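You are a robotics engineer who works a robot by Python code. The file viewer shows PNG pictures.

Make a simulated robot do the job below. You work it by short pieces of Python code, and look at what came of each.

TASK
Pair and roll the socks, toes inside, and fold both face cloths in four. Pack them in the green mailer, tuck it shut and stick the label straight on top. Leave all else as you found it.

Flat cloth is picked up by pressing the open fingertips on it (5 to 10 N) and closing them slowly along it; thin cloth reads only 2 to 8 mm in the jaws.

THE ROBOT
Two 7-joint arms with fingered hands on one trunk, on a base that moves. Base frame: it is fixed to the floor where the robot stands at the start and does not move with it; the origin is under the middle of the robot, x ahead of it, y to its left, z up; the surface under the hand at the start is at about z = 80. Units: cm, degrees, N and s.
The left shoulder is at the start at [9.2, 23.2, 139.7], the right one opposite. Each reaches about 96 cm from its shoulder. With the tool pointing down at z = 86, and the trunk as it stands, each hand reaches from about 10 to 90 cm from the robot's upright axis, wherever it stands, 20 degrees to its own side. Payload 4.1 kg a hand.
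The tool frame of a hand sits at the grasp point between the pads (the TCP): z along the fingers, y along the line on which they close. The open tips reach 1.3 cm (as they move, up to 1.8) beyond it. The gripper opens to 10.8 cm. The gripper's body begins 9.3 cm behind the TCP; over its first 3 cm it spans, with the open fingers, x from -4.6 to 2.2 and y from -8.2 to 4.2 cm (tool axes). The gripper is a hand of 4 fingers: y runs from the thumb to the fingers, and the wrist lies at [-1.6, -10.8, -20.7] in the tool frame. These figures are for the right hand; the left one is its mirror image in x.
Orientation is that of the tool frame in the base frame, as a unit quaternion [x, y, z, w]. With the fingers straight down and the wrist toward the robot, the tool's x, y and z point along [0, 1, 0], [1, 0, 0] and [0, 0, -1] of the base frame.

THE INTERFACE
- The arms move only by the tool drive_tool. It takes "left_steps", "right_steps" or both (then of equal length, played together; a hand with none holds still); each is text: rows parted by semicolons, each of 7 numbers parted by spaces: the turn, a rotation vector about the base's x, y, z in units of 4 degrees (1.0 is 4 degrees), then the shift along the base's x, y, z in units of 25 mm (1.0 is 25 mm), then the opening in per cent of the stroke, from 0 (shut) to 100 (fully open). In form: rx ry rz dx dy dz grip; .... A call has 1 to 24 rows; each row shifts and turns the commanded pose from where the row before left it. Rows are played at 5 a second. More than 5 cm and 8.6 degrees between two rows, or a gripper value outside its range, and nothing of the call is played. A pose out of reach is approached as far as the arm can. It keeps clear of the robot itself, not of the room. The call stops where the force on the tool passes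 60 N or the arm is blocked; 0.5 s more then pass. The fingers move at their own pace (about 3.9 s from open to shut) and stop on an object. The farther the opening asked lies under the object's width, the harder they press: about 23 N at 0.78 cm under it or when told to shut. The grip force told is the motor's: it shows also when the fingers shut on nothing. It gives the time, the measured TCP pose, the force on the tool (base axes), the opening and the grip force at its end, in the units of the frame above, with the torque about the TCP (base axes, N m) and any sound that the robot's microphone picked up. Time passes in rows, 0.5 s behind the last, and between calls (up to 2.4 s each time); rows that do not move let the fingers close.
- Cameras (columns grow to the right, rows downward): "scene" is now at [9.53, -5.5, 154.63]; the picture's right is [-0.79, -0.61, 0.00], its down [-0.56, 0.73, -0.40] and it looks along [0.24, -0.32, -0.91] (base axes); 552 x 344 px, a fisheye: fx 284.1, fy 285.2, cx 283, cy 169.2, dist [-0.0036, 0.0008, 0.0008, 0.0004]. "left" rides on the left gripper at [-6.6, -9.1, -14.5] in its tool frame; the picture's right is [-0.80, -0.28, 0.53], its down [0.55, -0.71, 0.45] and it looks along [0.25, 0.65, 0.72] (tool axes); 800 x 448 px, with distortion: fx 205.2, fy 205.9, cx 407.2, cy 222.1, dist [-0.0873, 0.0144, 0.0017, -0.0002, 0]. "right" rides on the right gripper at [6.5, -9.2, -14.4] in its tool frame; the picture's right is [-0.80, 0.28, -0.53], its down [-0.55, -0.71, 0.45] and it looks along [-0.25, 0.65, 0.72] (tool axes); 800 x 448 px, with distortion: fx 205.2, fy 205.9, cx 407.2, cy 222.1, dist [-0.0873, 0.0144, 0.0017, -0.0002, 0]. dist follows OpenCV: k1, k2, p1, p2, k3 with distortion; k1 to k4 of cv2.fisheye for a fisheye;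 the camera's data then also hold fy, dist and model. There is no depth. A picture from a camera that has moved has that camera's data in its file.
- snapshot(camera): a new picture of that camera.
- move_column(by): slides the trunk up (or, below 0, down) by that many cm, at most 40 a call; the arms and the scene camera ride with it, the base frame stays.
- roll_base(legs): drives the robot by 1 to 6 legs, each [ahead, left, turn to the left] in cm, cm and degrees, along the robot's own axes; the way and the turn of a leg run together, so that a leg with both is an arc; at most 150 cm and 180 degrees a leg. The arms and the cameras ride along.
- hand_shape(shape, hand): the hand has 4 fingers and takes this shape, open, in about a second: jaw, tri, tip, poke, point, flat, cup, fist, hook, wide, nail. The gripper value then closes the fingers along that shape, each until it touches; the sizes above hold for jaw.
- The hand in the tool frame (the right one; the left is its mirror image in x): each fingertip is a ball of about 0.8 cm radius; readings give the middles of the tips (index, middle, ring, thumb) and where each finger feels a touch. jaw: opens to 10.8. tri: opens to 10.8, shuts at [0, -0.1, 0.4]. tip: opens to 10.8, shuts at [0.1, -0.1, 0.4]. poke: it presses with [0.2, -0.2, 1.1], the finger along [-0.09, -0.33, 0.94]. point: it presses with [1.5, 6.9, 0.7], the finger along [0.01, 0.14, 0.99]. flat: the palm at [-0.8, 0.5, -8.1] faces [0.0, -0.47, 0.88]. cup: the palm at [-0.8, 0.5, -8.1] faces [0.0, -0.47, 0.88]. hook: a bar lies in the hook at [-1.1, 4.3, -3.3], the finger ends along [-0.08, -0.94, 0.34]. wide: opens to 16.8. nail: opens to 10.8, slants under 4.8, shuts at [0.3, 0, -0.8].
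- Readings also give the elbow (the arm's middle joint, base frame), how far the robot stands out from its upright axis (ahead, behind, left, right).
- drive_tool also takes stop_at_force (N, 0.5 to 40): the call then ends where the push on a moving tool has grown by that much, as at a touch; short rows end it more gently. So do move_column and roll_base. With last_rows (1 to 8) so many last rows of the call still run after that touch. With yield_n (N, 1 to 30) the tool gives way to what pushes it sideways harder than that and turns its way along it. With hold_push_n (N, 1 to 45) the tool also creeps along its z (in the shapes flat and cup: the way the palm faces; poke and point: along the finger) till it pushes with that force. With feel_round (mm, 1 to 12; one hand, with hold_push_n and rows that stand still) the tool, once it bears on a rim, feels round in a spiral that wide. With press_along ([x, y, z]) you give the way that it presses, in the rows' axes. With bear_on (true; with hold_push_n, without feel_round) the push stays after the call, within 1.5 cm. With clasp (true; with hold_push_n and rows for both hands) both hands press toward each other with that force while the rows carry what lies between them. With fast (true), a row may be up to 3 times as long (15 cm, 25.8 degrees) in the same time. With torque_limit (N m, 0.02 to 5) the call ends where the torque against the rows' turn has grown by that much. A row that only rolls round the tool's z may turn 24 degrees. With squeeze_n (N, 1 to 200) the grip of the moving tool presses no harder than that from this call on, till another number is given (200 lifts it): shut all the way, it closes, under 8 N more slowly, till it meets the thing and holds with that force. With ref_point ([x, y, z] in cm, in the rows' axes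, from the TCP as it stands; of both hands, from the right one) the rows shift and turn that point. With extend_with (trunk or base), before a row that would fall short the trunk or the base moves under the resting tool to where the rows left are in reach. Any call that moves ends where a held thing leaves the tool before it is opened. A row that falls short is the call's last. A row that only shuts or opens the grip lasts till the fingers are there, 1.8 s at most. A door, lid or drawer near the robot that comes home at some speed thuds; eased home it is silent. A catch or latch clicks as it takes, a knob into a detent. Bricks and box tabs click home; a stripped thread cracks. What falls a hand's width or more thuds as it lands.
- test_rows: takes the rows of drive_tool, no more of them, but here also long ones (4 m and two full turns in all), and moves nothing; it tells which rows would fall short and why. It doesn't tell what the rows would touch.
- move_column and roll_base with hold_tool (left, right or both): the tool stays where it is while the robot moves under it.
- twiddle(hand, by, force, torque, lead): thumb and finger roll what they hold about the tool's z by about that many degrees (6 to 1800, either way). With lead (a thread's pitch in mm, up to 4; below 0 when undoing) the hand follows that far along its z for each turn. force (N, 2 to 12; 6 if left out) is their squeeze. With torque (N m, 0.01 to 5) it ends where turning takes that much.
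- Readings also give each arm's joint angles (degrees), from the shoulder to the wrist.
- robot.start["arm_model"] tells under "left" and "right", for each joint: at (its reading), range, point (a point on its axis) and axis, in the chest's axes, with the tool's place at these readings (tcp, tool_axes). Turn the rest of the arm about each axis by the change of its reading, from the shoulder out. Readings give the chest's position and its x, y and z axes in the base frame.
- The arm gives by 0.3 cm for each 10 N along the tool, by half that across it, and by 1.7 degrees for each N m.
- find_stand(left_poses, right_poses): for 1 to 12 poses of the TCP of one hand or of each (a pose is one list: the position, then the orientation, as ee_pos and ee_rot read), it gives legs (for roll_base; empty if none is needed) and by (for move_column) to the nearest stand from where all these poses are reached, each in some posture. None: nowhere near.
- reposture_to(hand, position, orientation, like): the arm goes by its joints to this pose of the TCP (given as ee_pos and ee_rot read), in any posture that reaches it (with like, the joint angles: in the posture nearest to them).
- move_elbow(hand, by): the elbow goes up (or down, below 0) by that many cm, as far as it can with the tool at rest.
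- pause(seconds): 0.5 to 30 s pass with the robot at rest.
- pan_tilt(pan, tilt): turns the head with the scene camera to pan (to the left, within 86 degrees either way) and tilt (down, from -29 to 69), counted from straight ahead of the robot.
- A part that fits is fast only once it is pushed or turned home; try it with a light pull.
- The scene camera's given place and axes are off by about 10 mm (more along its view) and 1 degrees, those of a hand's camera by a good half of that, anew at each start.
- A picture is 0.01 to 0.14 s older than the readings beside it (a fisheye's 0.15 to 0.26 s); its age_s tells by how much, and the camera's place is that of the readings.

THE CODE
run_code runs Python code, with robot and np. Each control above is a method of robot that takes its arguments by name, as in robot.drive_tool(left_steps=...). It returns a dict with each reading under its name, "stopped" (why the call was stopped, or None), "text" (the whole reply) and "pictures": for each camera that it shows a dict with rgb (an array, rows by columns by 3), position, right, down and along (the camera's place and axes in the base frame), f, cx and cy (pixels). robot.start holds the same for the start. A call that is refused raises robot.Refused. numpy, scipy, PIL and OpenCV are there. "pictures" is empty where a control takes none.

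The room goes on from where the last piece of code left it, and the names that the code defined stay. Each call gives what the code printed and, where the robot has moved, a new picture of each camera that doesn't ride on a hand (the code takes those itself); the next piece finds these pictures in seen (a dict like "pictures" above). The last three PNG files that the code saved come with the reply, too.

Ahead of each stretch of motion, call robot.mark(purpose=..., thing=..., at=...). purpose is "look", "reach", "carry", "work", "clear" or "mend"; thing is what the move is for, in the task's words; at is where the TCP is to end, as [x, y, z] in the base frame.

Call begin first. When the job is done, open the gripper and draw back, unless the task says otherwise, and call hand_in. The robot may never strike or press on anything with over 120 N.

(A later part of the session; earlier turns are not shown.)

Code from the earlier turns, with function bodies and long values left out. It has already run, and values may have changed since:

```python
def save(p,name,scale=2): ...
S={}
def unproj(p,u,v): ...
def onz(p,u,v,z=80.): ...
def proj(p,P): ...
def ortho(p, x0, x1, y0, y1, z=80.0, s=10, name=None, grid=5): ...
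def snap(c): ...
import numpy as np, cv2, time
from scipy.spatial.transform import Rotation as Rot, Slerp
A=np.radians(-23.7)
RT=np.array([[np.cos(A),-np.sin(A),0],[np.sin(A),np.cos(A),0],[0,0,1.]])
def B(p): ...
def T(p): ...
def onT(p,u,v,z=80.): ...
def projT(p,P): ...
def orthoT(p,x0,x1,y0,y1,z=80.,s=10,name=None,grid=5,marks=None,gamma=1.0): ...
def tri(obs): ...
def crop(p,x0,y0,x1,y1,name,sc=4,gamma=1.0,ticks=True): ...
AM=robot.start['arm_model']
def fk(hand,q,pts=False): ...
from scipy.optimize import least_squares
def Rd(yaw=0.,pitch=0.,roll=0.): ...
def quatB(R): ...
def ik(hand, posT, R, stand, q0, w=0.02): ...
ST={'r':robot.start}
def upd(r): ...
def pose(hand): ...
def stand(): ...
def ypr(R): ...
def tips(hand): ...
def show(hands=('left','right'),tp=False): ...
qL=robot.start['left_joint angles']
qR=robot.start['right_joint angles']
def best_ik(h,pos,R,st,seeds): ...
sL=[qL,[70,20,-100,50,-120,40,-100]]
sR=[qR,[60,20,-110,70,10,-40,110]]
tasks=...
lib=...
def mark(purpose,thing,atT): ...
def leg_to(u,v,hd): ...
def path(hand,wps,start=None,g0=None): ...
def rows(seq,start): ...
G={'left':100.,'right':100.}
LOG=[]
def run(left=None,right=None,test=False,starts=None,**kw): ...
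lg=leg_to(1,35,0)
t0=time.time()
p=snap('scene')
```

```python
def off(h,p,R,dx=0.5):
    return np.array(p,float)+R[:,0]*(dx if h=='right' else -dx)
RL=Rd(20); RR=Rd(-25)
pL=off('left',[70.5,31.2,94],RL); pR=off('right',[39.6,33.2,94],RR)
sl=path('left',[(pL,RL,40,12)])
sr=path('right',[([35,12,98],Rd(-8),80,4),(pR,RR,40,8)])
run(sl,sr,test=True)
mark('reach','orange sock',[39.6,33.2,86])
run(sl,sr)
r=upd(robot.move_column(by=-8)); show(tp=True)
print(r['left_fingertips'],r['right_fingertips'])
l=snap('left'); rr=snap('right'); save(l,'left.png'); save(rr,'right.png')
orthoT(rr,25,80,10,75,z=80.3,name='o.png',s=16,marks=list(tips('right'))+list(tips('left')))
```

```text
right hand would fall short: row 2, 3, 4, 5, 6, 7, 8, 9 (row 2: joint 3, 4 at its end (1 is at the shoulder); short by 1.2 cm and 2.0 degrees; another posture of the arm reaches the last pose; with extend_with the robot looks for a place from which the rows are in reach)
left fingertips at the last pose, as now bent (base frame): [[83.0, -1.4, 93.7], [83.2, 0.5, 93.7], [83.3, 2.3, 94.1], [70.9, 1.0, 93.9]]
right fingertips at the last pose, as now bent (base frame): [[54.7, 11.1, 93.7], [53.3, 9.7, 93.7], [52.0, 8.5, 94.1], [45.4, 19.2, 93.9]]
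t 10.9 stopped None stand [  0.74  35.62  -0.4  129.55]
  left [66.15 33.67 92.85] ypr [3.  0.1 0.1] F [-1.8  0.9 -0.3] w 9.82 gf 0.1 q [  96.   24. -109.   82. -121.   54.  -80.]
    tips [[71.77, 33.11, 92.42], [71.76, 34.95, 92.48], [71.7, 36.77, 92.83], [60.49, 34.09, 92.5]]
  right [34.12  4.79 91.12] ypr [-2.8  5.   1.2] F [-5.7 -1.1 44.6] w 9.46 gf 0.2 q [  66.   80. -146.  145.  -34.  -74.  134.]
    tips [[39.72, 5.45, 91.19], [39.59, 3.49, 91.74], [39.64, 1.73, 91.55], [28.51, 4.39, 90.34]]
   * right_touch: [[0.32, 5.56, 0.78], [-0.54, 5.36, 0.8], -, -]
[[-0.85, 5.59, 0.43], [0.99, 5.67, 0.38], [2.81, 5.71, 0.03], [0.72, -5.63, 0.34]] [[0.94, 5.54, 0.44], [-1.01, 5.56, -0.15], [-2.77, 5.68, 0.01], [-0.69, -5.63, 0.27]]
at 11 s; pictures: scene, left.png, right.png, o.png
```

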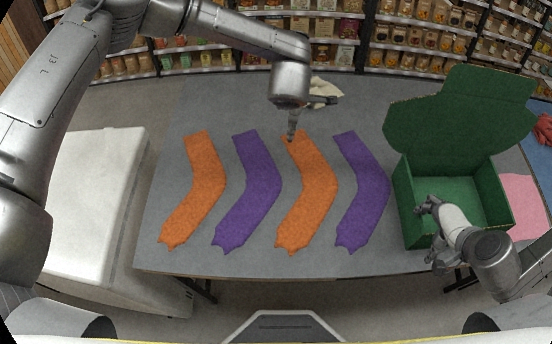

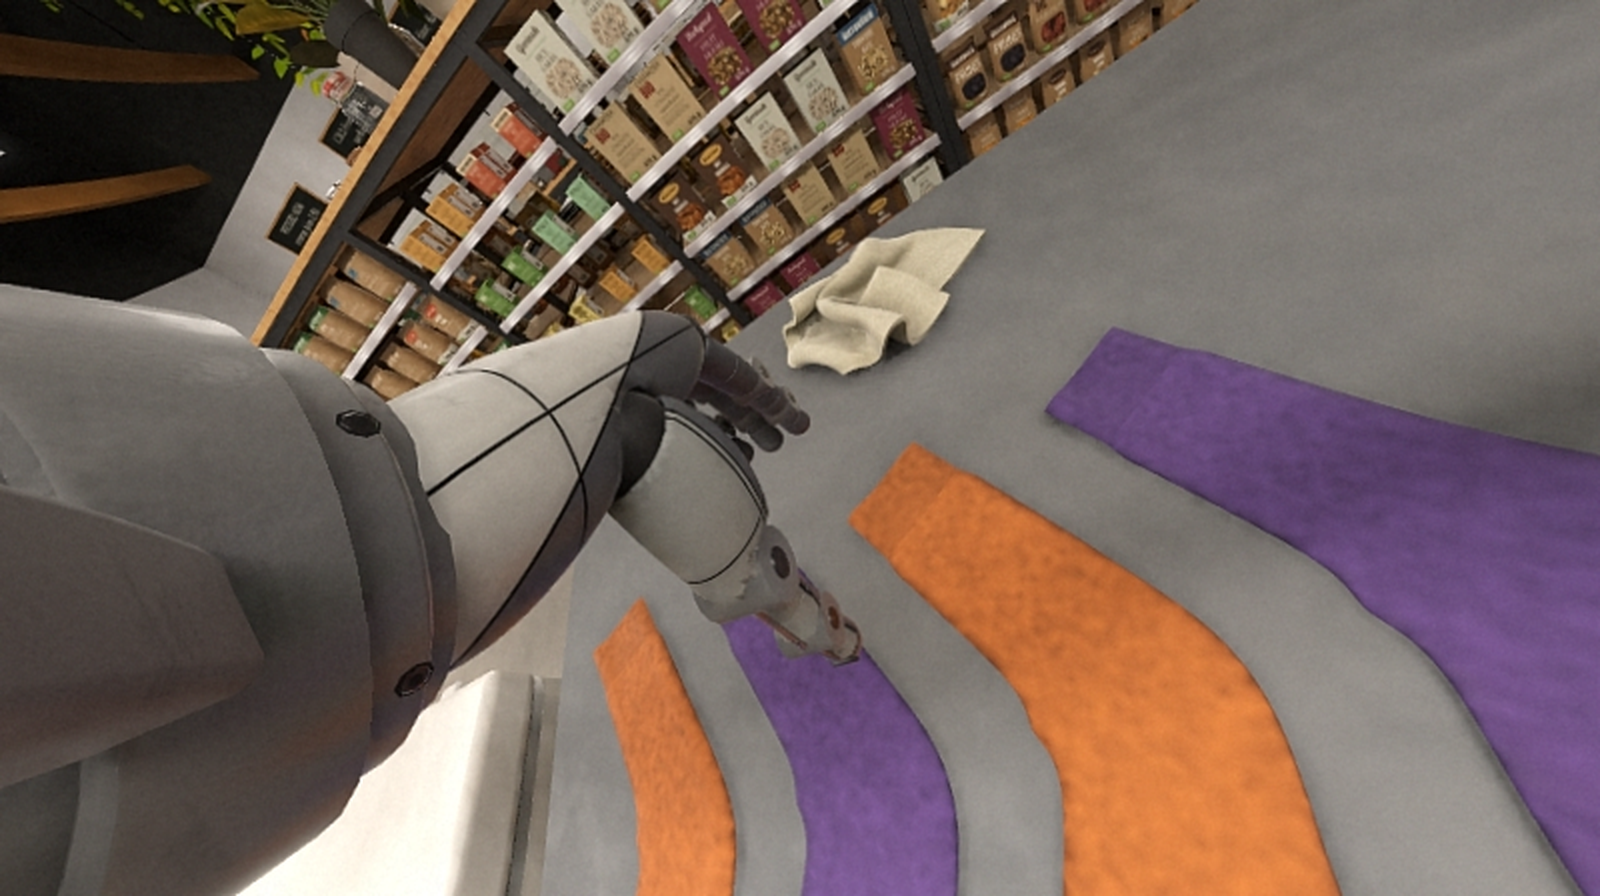

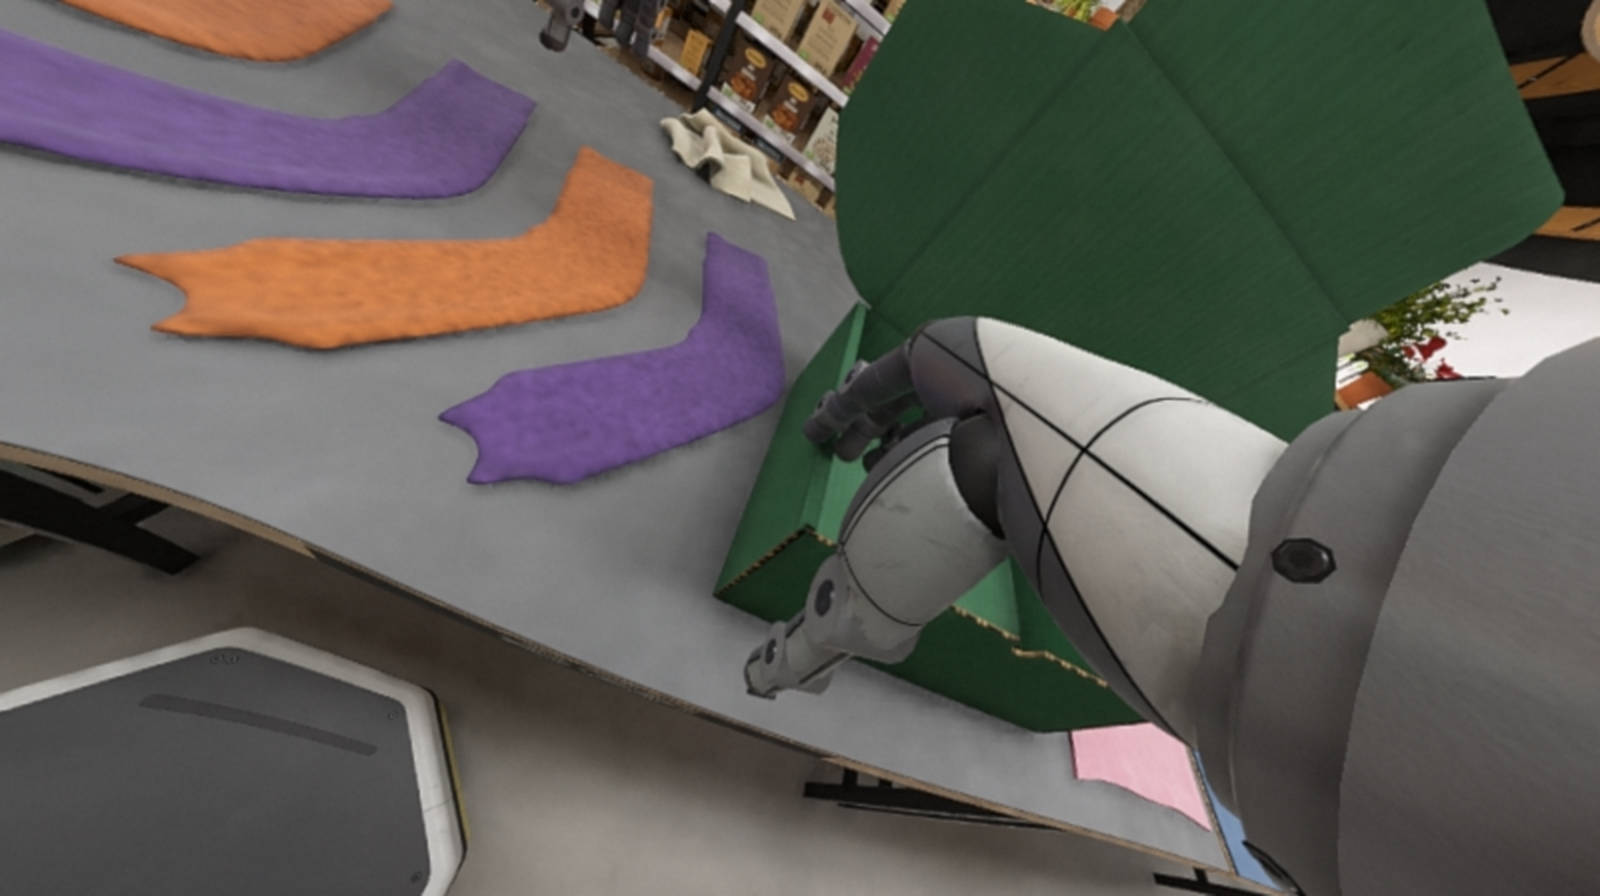

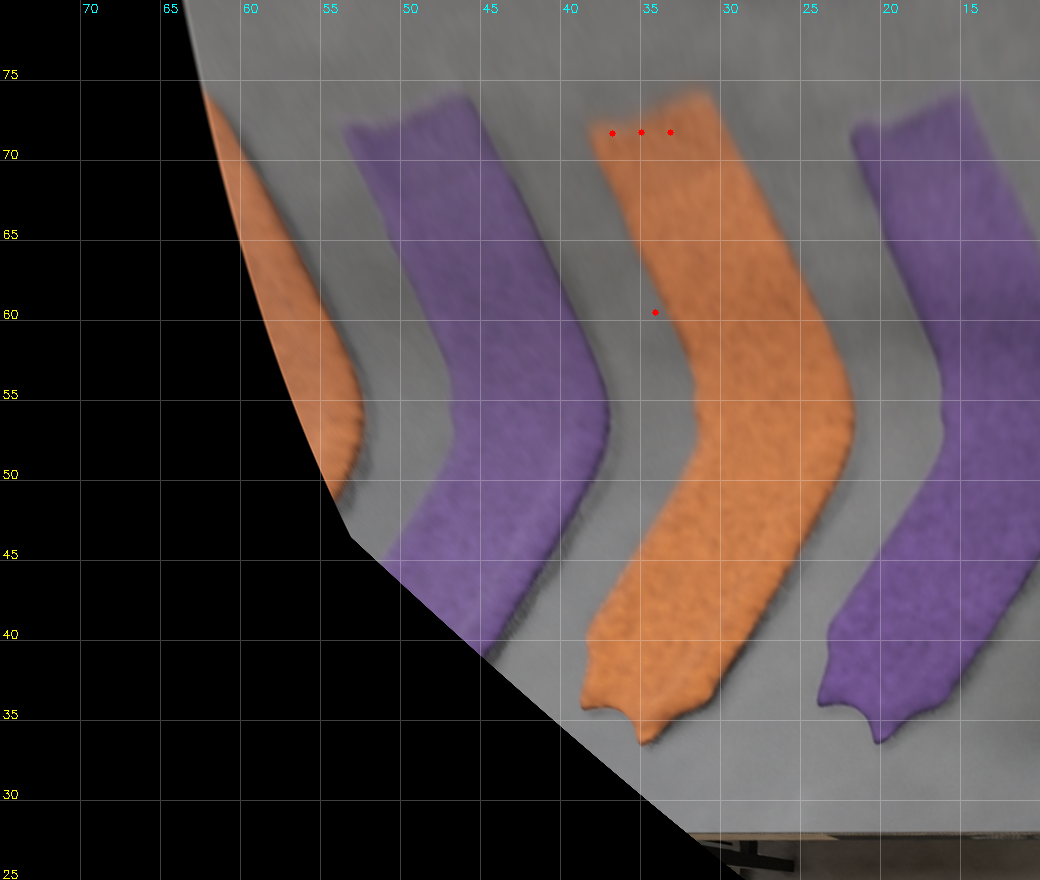

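```python
print(LOG[-1][-600:])
mark('mend','green mailer',[34,4.8,97])
r=upd(robot.move_column(by=7)); show(tp=True)
p=snap('scene'); crop(p,370,55,552,280,'a.png',sc=4,gamma=0.7)
orthoT(p,20,110,-40,85,name='o.png',s=9,grid=5)
```

```text
133.4]
right_elbow: [14.9, -31.2, 139.0]
right hand out of reach, approached as far as the arm can: row 2 (row 2: joint 3, 4 at its end (1 is at the shoulder); short by 1.2 cm and 2.0 degrees)
left joints allow a turn about the tool's z of: [40.0, -110.0]
right joints allow a turn about the tool's z of: [0.0, -50.0]
trunk travel left (down, up): [-88.0, 6.0]
robot x, y, heading: [15.14, 32.48, -24.1]
stands out: [74.0, 29.0, 32.0, 67.0]
chest position: [15.34, 31.92, 137.34]
chest axes: [[0.9127, -0.4085, -0.0037], [0.4085, 0.9127, 0.0017], [0.0027, -0.0031, 1.0]]
head pan, tilt: [-0.1, 55.9]
t 12.5 stopped None stand [  1.31  35.38  -0.4  136.2 ]
  left [66.38 33.61 99.7 ] ypr [ 3.  -0.1  0.2] F [-2.   0.2 -1.3] w 9.82 gf 0.1 q [  97.   24. -109.   83. -121.   54.  -79.]
    tips [[72.01, 33.05, 99.25], [71.99, 34.89, 99.31], [71.93, 36.71, 99.67], [60.72, 34.03, 99.37]]
  right [33.82  4.64 96.23] ypr [-2.5  0.1  1.3] F [-0.8 -0.4 -1.5] w 9.86 gf 0.1 q [  68.   80. -147.  144.  -30.  -70.  134.]
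    tips [[39.39, 5.35, 95.82], [39.46, 3.46, 95.72], [39.37, 1.63, 96.17], [28.16, 4.21, 95.93]]
at 12 s; pictures: scene, a.png, o.png
```

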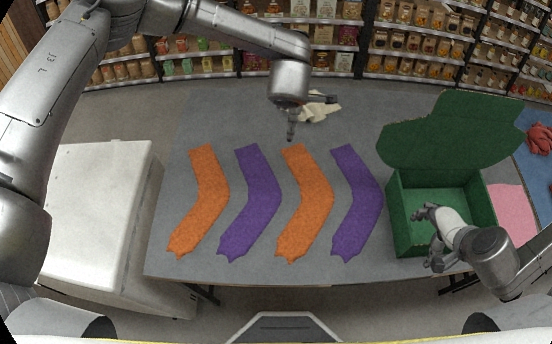

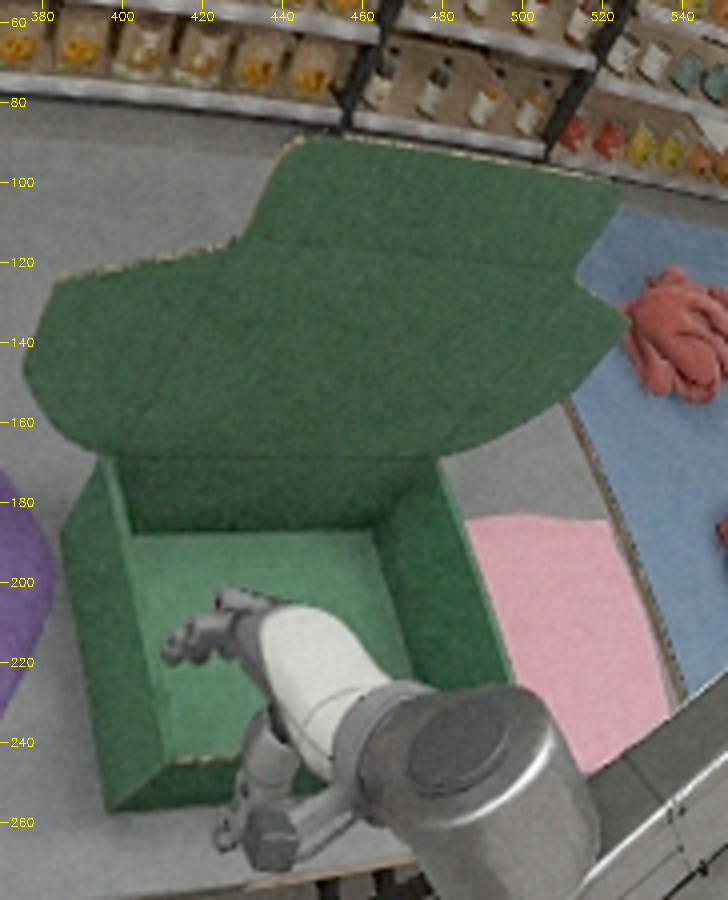

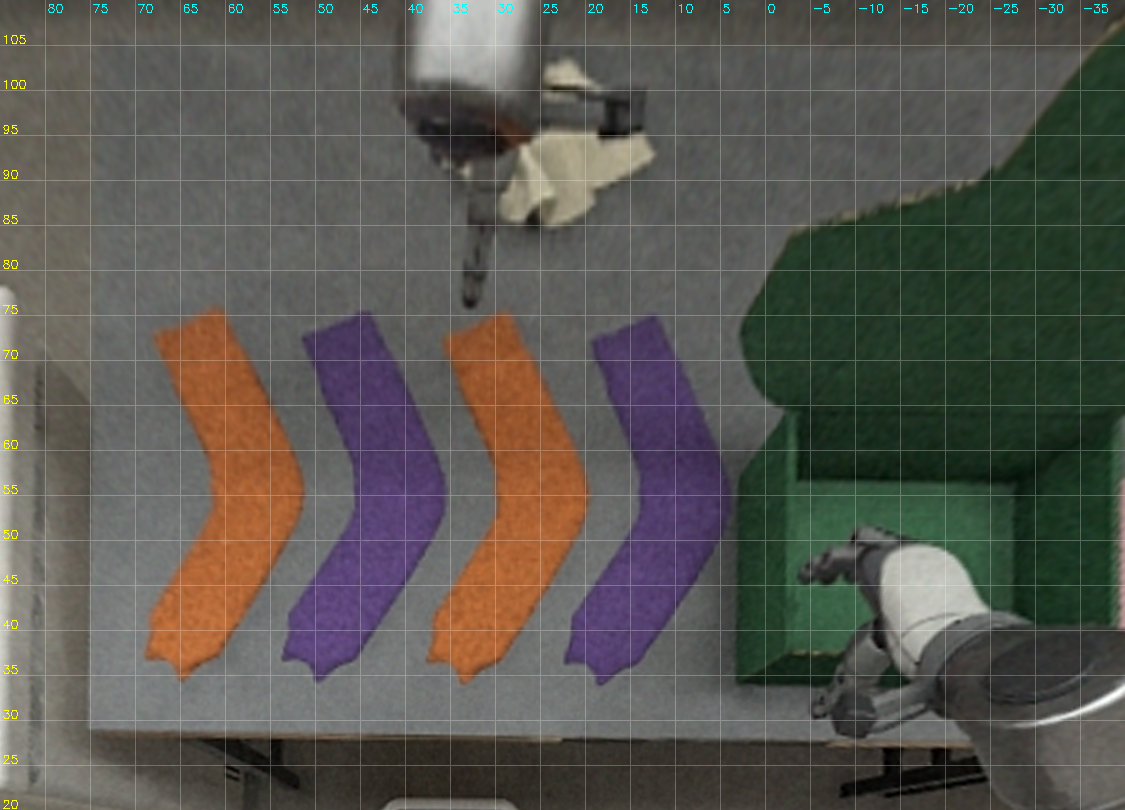

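```python
lib=r'''
class Short(Exception): pass
def _prep(left,right):
    seqs={h:list(s) for h,s in (('left',left),('right',right)) if s}
    n=max(len(s) for s in seqs.values())
    for h in seqs: seqs[h]+= [seqs[h][-1]]*(n-len(seqs[h]))
    return seqs,n
def test(left=None,right=None,quiet=False):
    seqs,n=_prep(left,right)
    idx=np.unique(np.linspace(0,n-1,min(n,24)).round().astype(int))
    RW={h:rows([seqs[h][i] for i in idx],pose(h)) for h in seqs}
    r=robot.test_rows(**{h+'_steps':';'.join(RW[h]) for h in RW})
    bad='short' in r['text']
    if bad or not quiet: print('TEST(%d of %d rows):'%(len(idx),n),'\n'.join(l for l in r['text'].split('\n') if 'fingertips' not in l))
    return not bad
def run(left=None,right=None,starts=None,check=True,soft=False,**kw):
    seqs,n=_prep(left,right)
    if check and not test(left,right,quiet=True): raise Short('test says short; nothing moved')
    RW={h:rows(seqs[h],(starts or {}).get(h,pose(h))) for h in seqs}
    for i in range(0,n,24):
        r=upd(robot.drive_tool(**{h+'_steps':';'.join(RW[h][i:i+24]) for h in RW},**kw))
        for h in seqs: G[h]=seqs[h][min(n,i+24)-1][2]
        LOG.append(r['text'])
        if 'out of reach' in r['text']:
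            show(); raise Short('fell short')
        if r['stopped']:
            print('STOPPED',r['stopped'])
            if 'stop_at_force' not in kw and not soft: show(); raise Short('stopped')
            break
    return r
'''
open('lib4.py','w').write(lib); exec(lib)
G={'left':90.,'right':90.}
RL=Rd(20); RR=Rd(-22)
pL=off('left',[70.5,31.4,85],RL); pR=off('right',[39.4,33.4,85],RR)
sl=path('left',[(pL,RL,40,10)])
sr=path('right',[([39,11,95.5],Rd(-2),80,2),([41,22,90],Rd(-10),60,4),(pR,RR,40,4)])
test(sl,sr)
d=np.array([0,31.7,0]); z=np.array([0,0,1.])
sl2=path('left',[(pL,RL,40,6),(pL-3.5*z,None,None,1),(pL+11*z,None,None,3),(pL+11*z+d*0.6,None,None,4),(pL-3*z+d,None,None,4)])
sr2=path('right',[([39,11,95.5],Rd(-2),80,2),([41,22,90],Rd(-10),60,2),(pR,RR,40,2),(pR-3.5*z,None,None,1),(pR+11*z,None,None,3),(pR+11*z+d*0.6,None,None,4),(pR-3*z+d,None,None,4)])
test(sl2,sr2)
```

```text
TEST(10 of 10 rows): every row is in reach
TEST(18 of 18 rows): right hand would fall short: row 17, 18 (row 17: the arm would meet the robot's body; short by 4.7 cm and 0.0 degrees; no clear posture reaches the last pose from here; it does with the base 0.0 cm ahead and 10.0 to the left; it does with the tool turned by [30.0, 0.0, 0.0] degrees about the base axes; with extend_with the robot looks for a place from which the rows are in reach)
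at 12 s; pictures: scene
```

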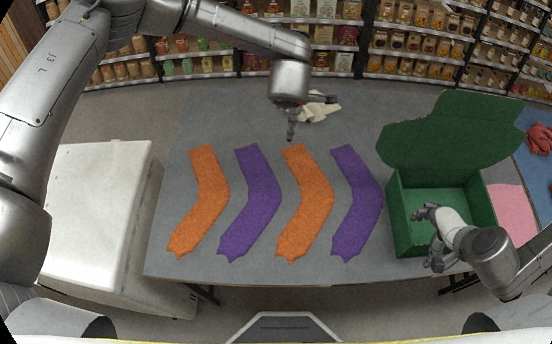

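```python
mark('reach','orange sock',pR)
run(sl,sr); show(tp=True)
print(ST['r']['left_fingertips'],ST['r']['right_fingertips'])
l=snap('left'); rr=snap('right'); save(l,'left.png'); save(rr,'right.png')
orthoT(rr,25,80,10,75,z=80.3,name='o.png',s=16,marks=list(tips('right'))+list(tips('left')))
```

```text
t 15.1 stopped None stand [  1.28  35.51  -0.4  136.34]
  left [70.59 30.9  85.03] ypr [19.9 -0.   0. ] F [-1.1 -0.   1.7] w 4.26 gf 0.1 q [  80.    5. -109.   46. -120.   55.  -79.]
    tips [[73.5, 31.04, 84.65], [72.89, 32.83, 84.6], [72.56, 34.47, 85.06], [67.85, 30.13, 84.67]]
  right [39.48 33.93 85.08] ypr [-21.5   0.1  -0. ] F [-0.1  1.6 -1.2] w 4.42 gf 0.0 q [  52.   20. -111.  119.   16. -107.  144.]
    tips [[42.45, 33.67, 84.68], [41.67, 31.99, 84.61], [41.25, 30.34, 85.09], [36.61, 34.78, 84.75]]
   * left joints allow a turn about the tool's z of: [50.0, -30.0]
   * right joints allow a turn about the tool's z of: [30.0, -170.0]
[[-0.86, 2.78, 0.38], [1.03, 2.82, 0.43], [2.69, 3.07, -0.03], [0.21, -2.84, 0.36]] [[0.85, 2.86, 0.4], [-1.0, 2.75, 0.48], [-2.69, 2.96, 0.0], [-0.26, -2.98, 0.32]]
at 15 s; pictures: scene, left.png, right.png, o.png
```

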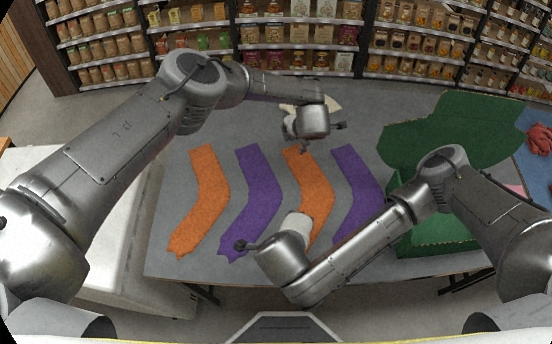

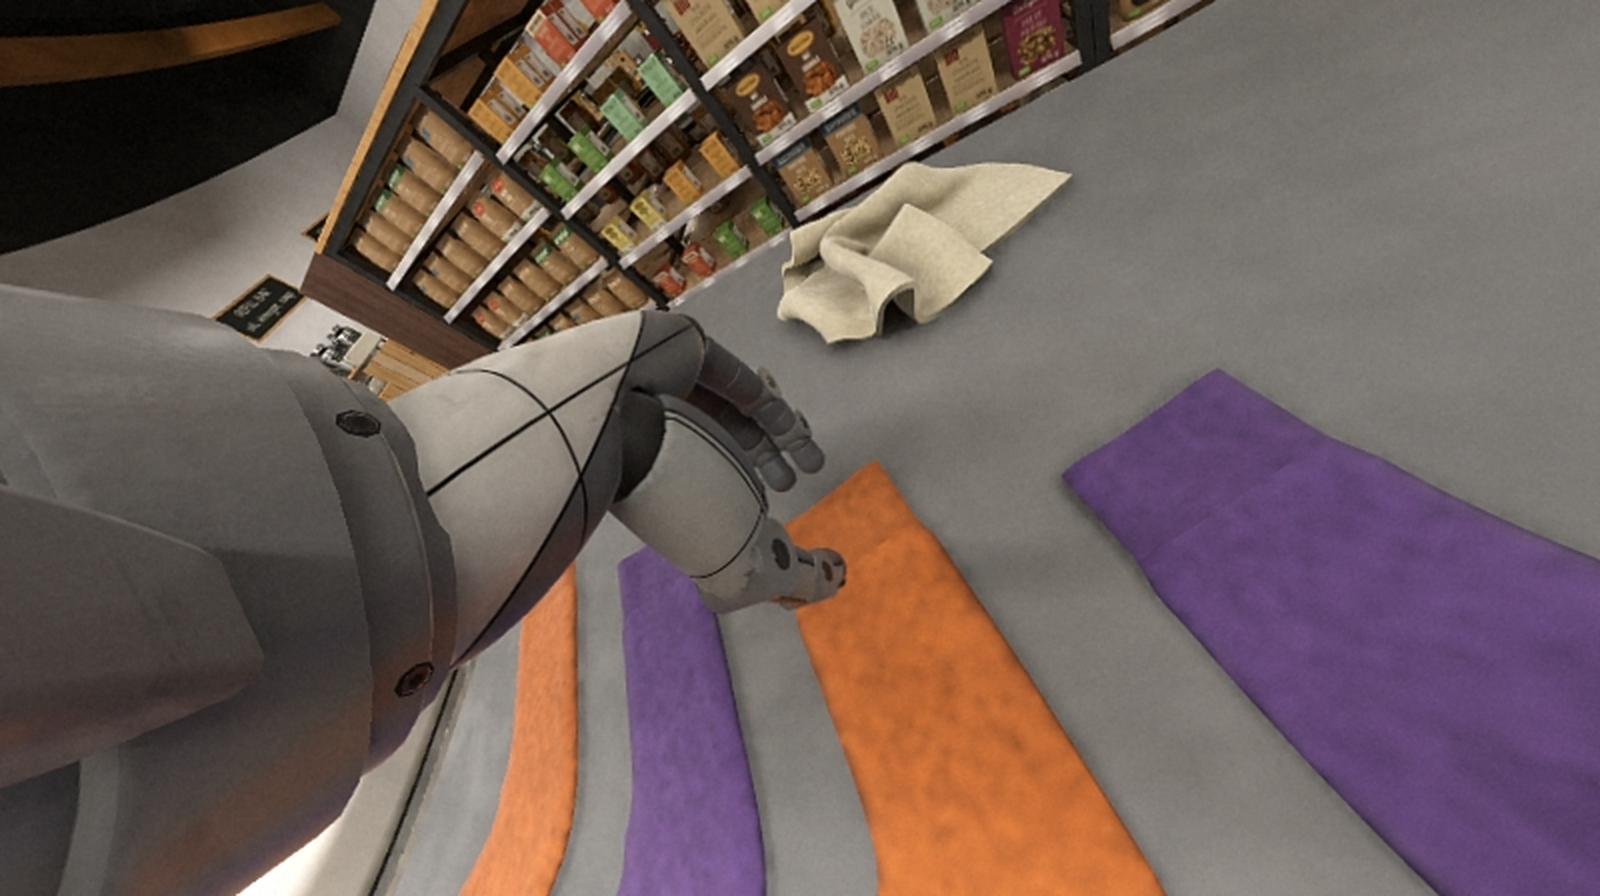

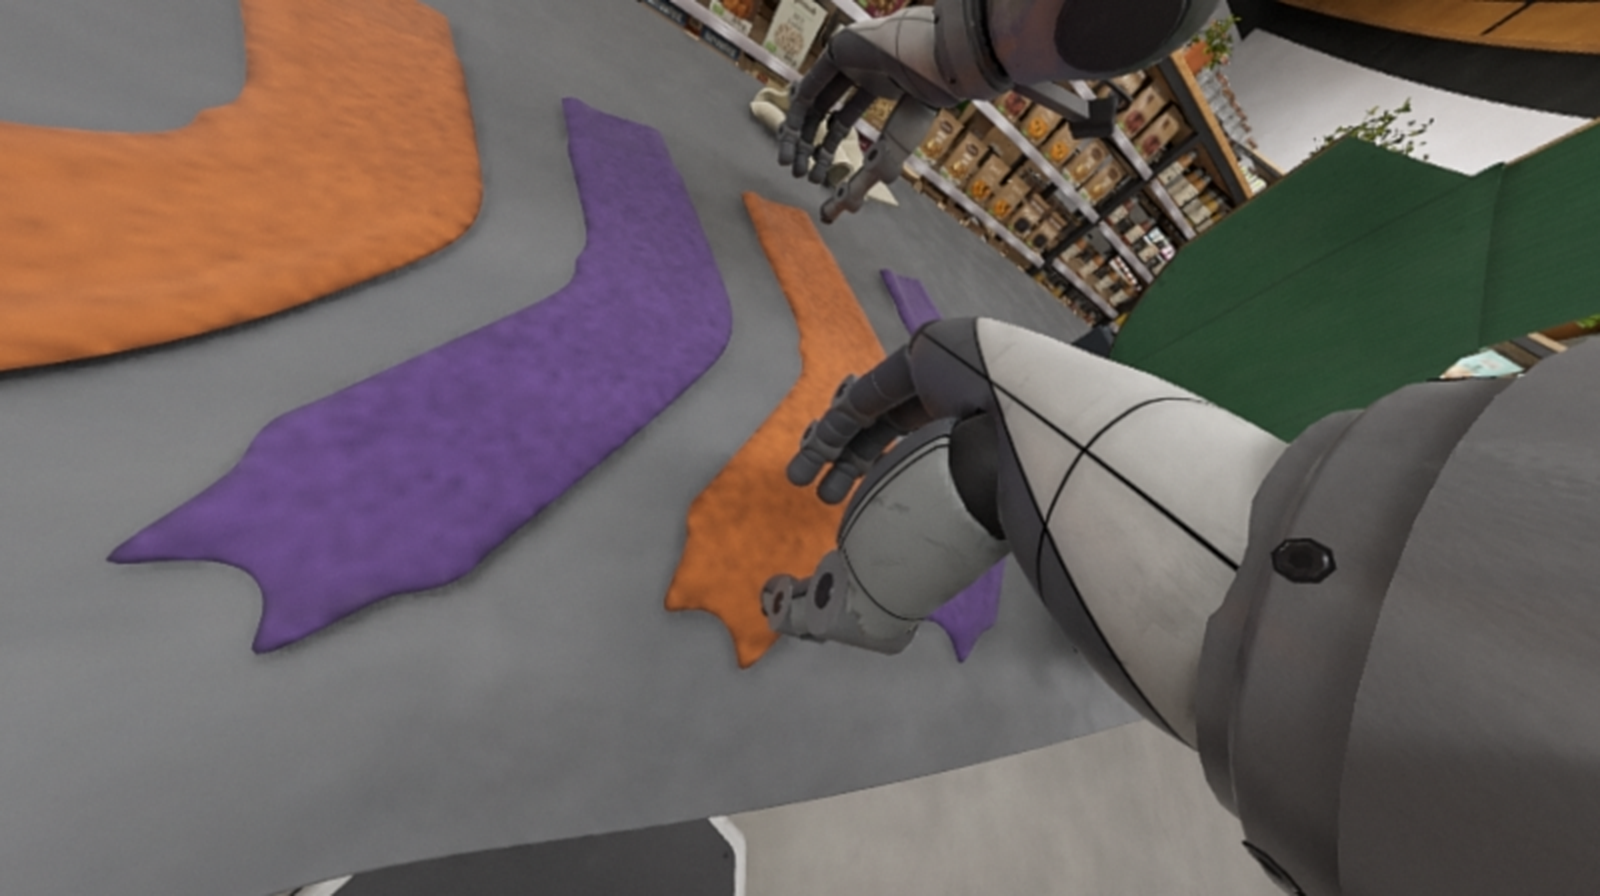

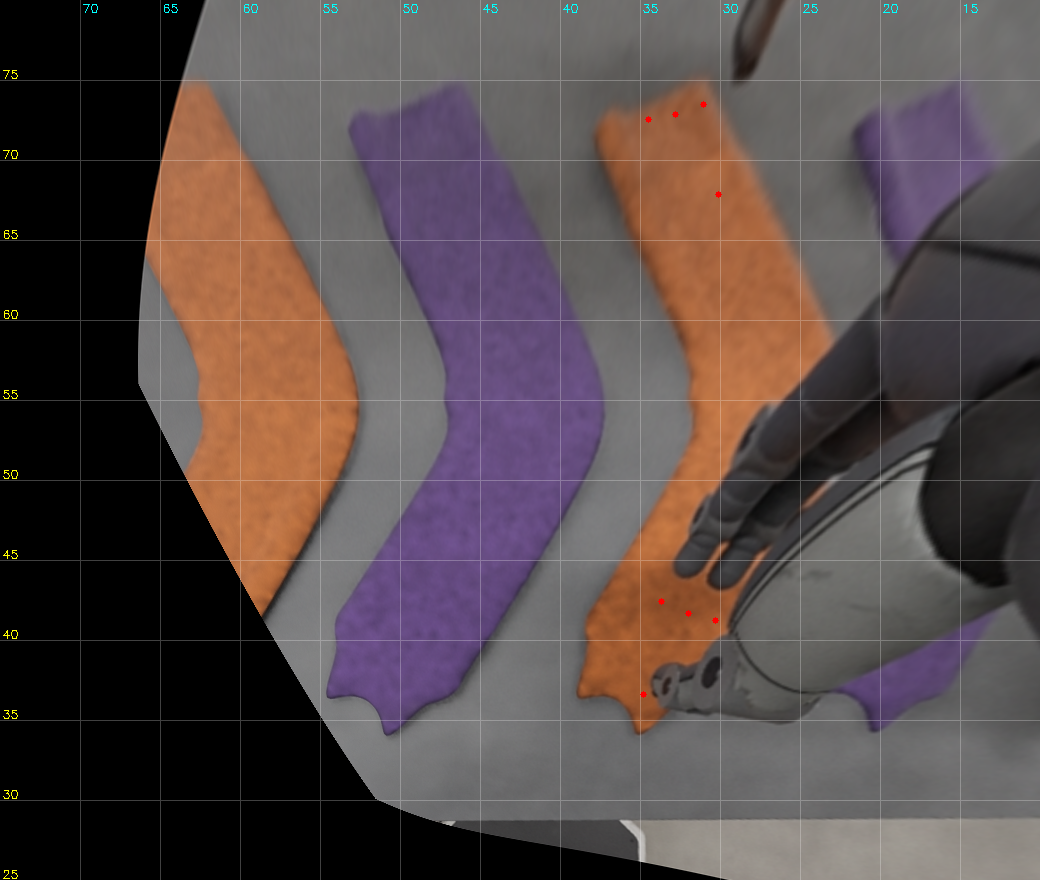

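```python
pL=np.array([70.3,31.2,82.4]); pR=np.array([40.2,34.0,82.4])
run(path('left',[(pL,RL,40,3)]),path('right',[(pR,RR,40,3)]))
def still(h,n,g=None): return path(h,[(None,None,g,n)])
r=run(still('left',6),still('right',6),check=False,hold_push_n=7); show(tp=True)
mark('work','orange sock',pose('right')[0])
r=run(path('left',[(None,None,0,12),(None,None,0,3)]),path('right',[(None,None,0,12),(None,None,0,3)]),check=False,hold_push_n=7); show(tp=True)
l=snap('left'); rr=snap('right'); crop(l,280,130,600,400,'left.png'); crop(rr,250,80,570,380,'right.png')
```

```text
t 17.9 stopped None stand [  1.12  35.57  -0.4  136.36]
  left [70.38 31.33 81.44] ypr [19.9  0.2  0. ] F [-0.   0.1  5. ] w 4.38 gf 0.0 q [  75.    2. -110.   38. -122.   52.  -80.]
    tips [[73.45, 31.46, 81.07], [72.78, 33.17, 81.04], [72.35, 34.91, 81.48], [67.53, 30.47, 81.09]]
  right [40.22 34.03 81.37] ypr [-22.4   0.3   0.2] F [-0.   0.8  9.9] w 4.35 gf 5.4 q [  50.   19. -112.  112.   14. -102.  143.]
    tips [[43.16, 33.68, 80.85], [42.5, 32.01, 81.0], [41.94, 30.41, 81.38], [37.39, 34.96, 81.03]]
   * left_mean force: [-0.06, -0.17, 2.57]
   * right_mean force: [-0.46, 1.43, 2.33]
   * left joints allow a turn about the tool's z of: [40.0, -20.0]
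   * right joints allow a turn about the tool's z of: [40.0, -170.0]
t 23.4 stopped None stand [  1.07  35.51  -0.4  136.35]
  left [70.33 31.22 81.34] ypr [19.9  0.2 -0.1] F [-1.9  0.1  7. ] w 0.77 gf 22.9 q [  75.    2. -110.   38. -122.   52.  -80.]
    tips [[71.58, 30.87, 81.07], [71.0, 32.38, 81.16], [70.2, 33.96, 81.29], [70.19, 30.98, 81.35]]
  right [40.22 33.96 81.28] ypr [-22.5   0.2   0.3] F [-0.6 -3.  10.1] w 0.64 gf 22.7 q [  50.   20. -112.  111.   13. -102.  143.]
    tips [[41.53, 34.34, 80.98], [40.8, 32.64, 80.97], [39.89, 31.19, 81.28], [39.92, 34.27, 81.18]]
   * left_mean force: [0.11, 0.43, 6.78]
   * right_mean force: [0.37, -0.51, 7.06]
   * left joints allow a turn about the tool's z of: [40.0, -20.0]
   * right joints allow a turn about the tool's z of: [40.0, -170.0]
at 24 s; pictures: scene, left.png, right.png
```

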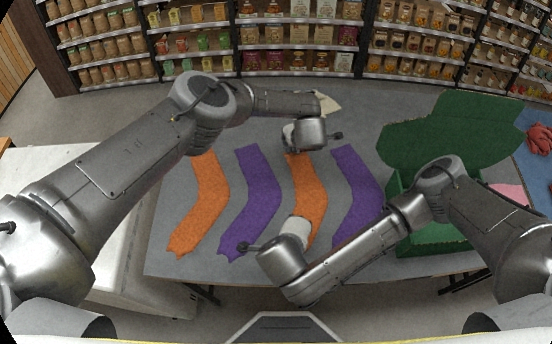

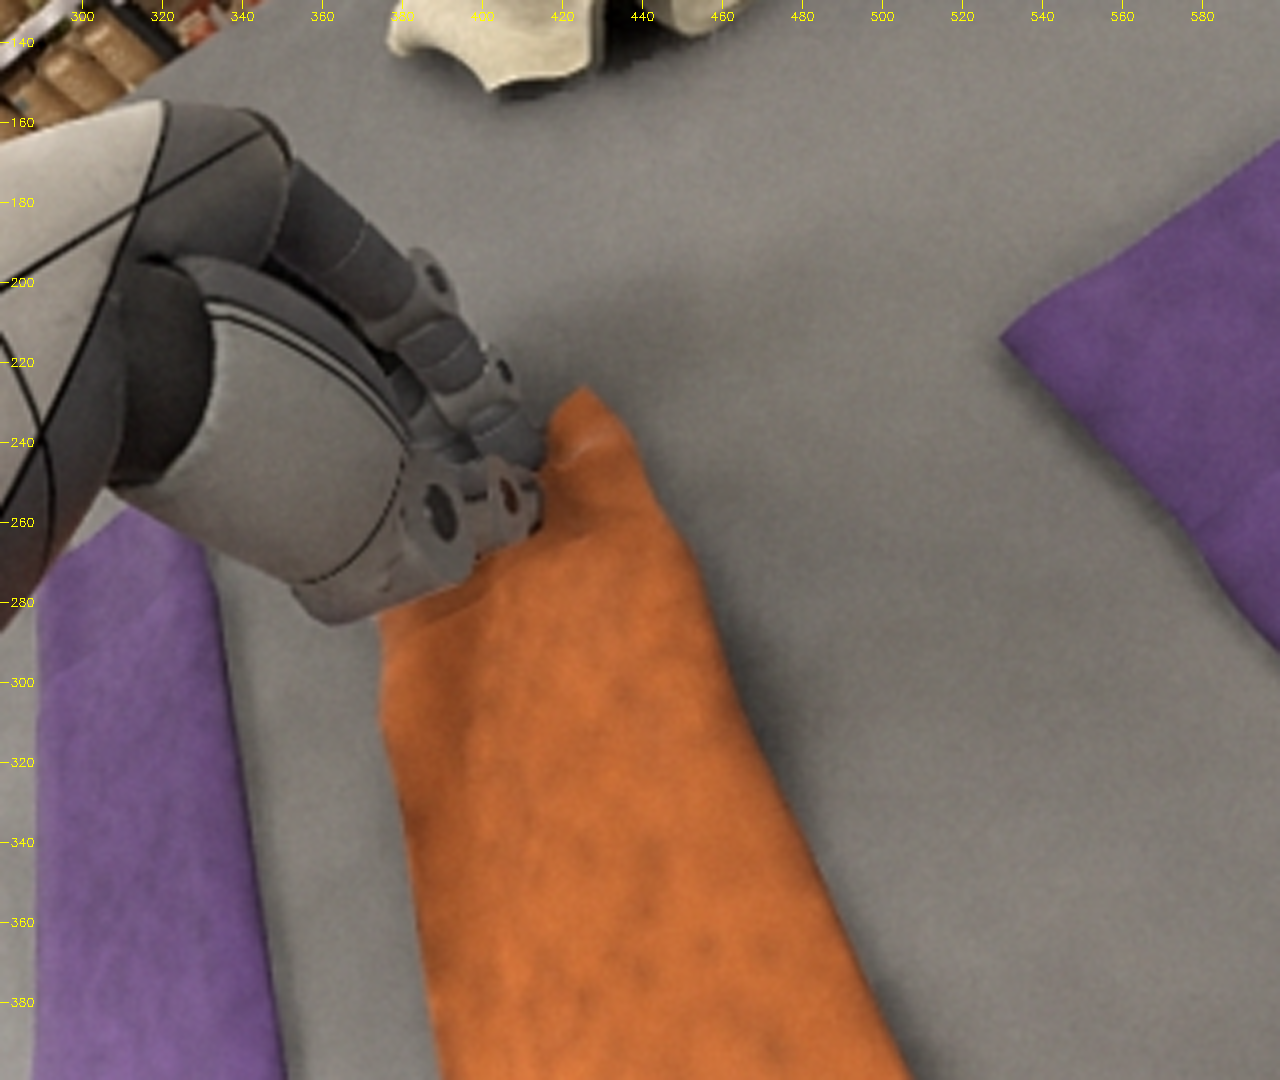

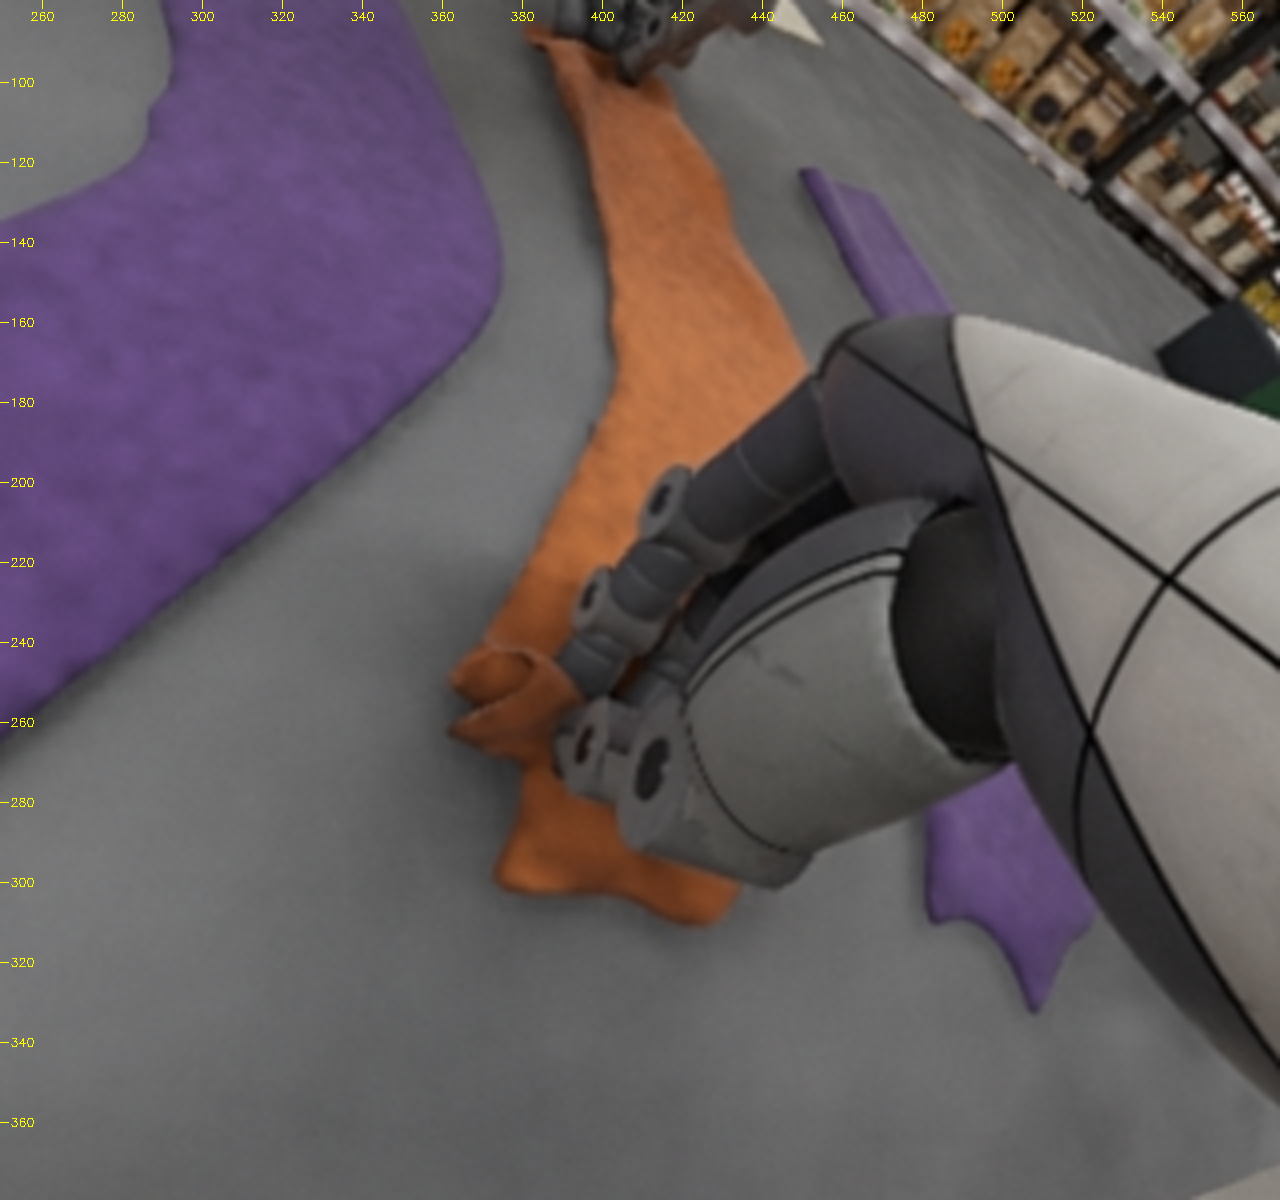

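```python
pL0,_=pose('left'); pR0,_=pose('right')
mark('carry','orange sock',[41,65.7,82.5])
run(path('left',[(pL0+[-1.3,0,4],RL,0,3),(pL0+[-1.5,3,13],RL,0,5)]),path('right',[(pR0+[1.3,0,4],RR,0,3),(pR0+[1.5,3,13],RR,0,5)])); show()
l=snap('left'); rr=snap('right'); save(l,'left.png'); save(rr,'right.png')
```

```text
STOPPED stopped in row 6 (left hand): the held thing left the tool; the commanded pose is now the measured one
t 25.0 stopped stopped in row 6 (left hand): the held thing left the tool; the commanded pose is now the measured one stand [  1.27  35.64  -0.4  136.35]
  left [68.87 32.49 88.84] ypr [20.3 -0.1 -0.1] F [-1.8 -0.6 -1.3] w 0.0 gf 5.9 q [  85.   11. -110.   59. -120.   58.  -72.]
  right [41.59 35.32 88.62] ypr [-22.   -0.2   0.1] F [-0.6 -0.1 -1.9] w 0.14 gf 22.9 q [  55.   21. -105.  121.   20. -109.  141.]
   * left joints allow a turn about the tool's z of: [50.0, -50.0]
   * right joints allow a turn about the tool's z of: [30.0, -150.0]
   * stopped in row 6 (left hand): the held thing left the tool; the commanded pose is now the measured one
Traceback (most recent call last):
  File "code15", line 4, in <module>
    run(path('left',[(pL0+[-1.3,0,4],RL,0,3),(pL0+[-1.5,3,13],RL,0,5)]),path('right',[(pR0+[1.3,0,4],RR,0,3),(pR0+[1.5,3,13],RR,0,5)])); show()
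    ~~~^^^^^^^^^^^^^^^^^^^^^^^^^^^^^^^^^^^^^^^^^^^^^^^^^^^^^^^^^^^^^^^^^^^^^^^^^^^^^^^^^^^^^^^^^^^^^^^^^^^^^^^^^^^^^^^^^^^^^^^^^^^^^^^^
Short: stopped
at 25 s; pictures: scene
```

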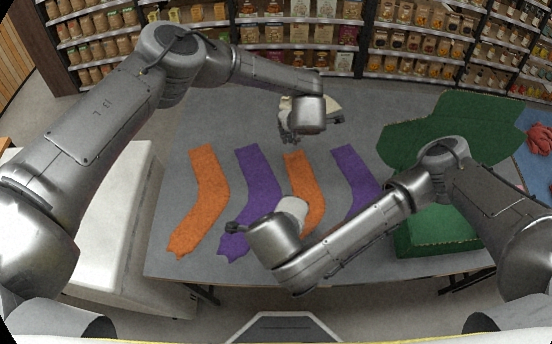

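```python
l=snap('left'); rr=snap('right'); save(l,'left.png'); save(rr,'right.png')
orthoT(l,45,85,10,50,z=80.3,name='o.png',s=20,marks=list(tips('left')))
print(ST['r']['left_fingertips'],ST['r']['right_fingertips'])
```

```text
[[-0.82, 0.9, 0.47], [0.97, 0.6, 0.4], [2.64, 0.49, -0.02], [-0.2, -0.36, 0.38]] [[0.85, 1.22, 0.49], [-0.98, 0.82, 0.3], [-2.78, 0.51, -0.01], [0.13, -0.26, 0.14]]
at 26 s; pictures: left.png, right.png, o.png
```

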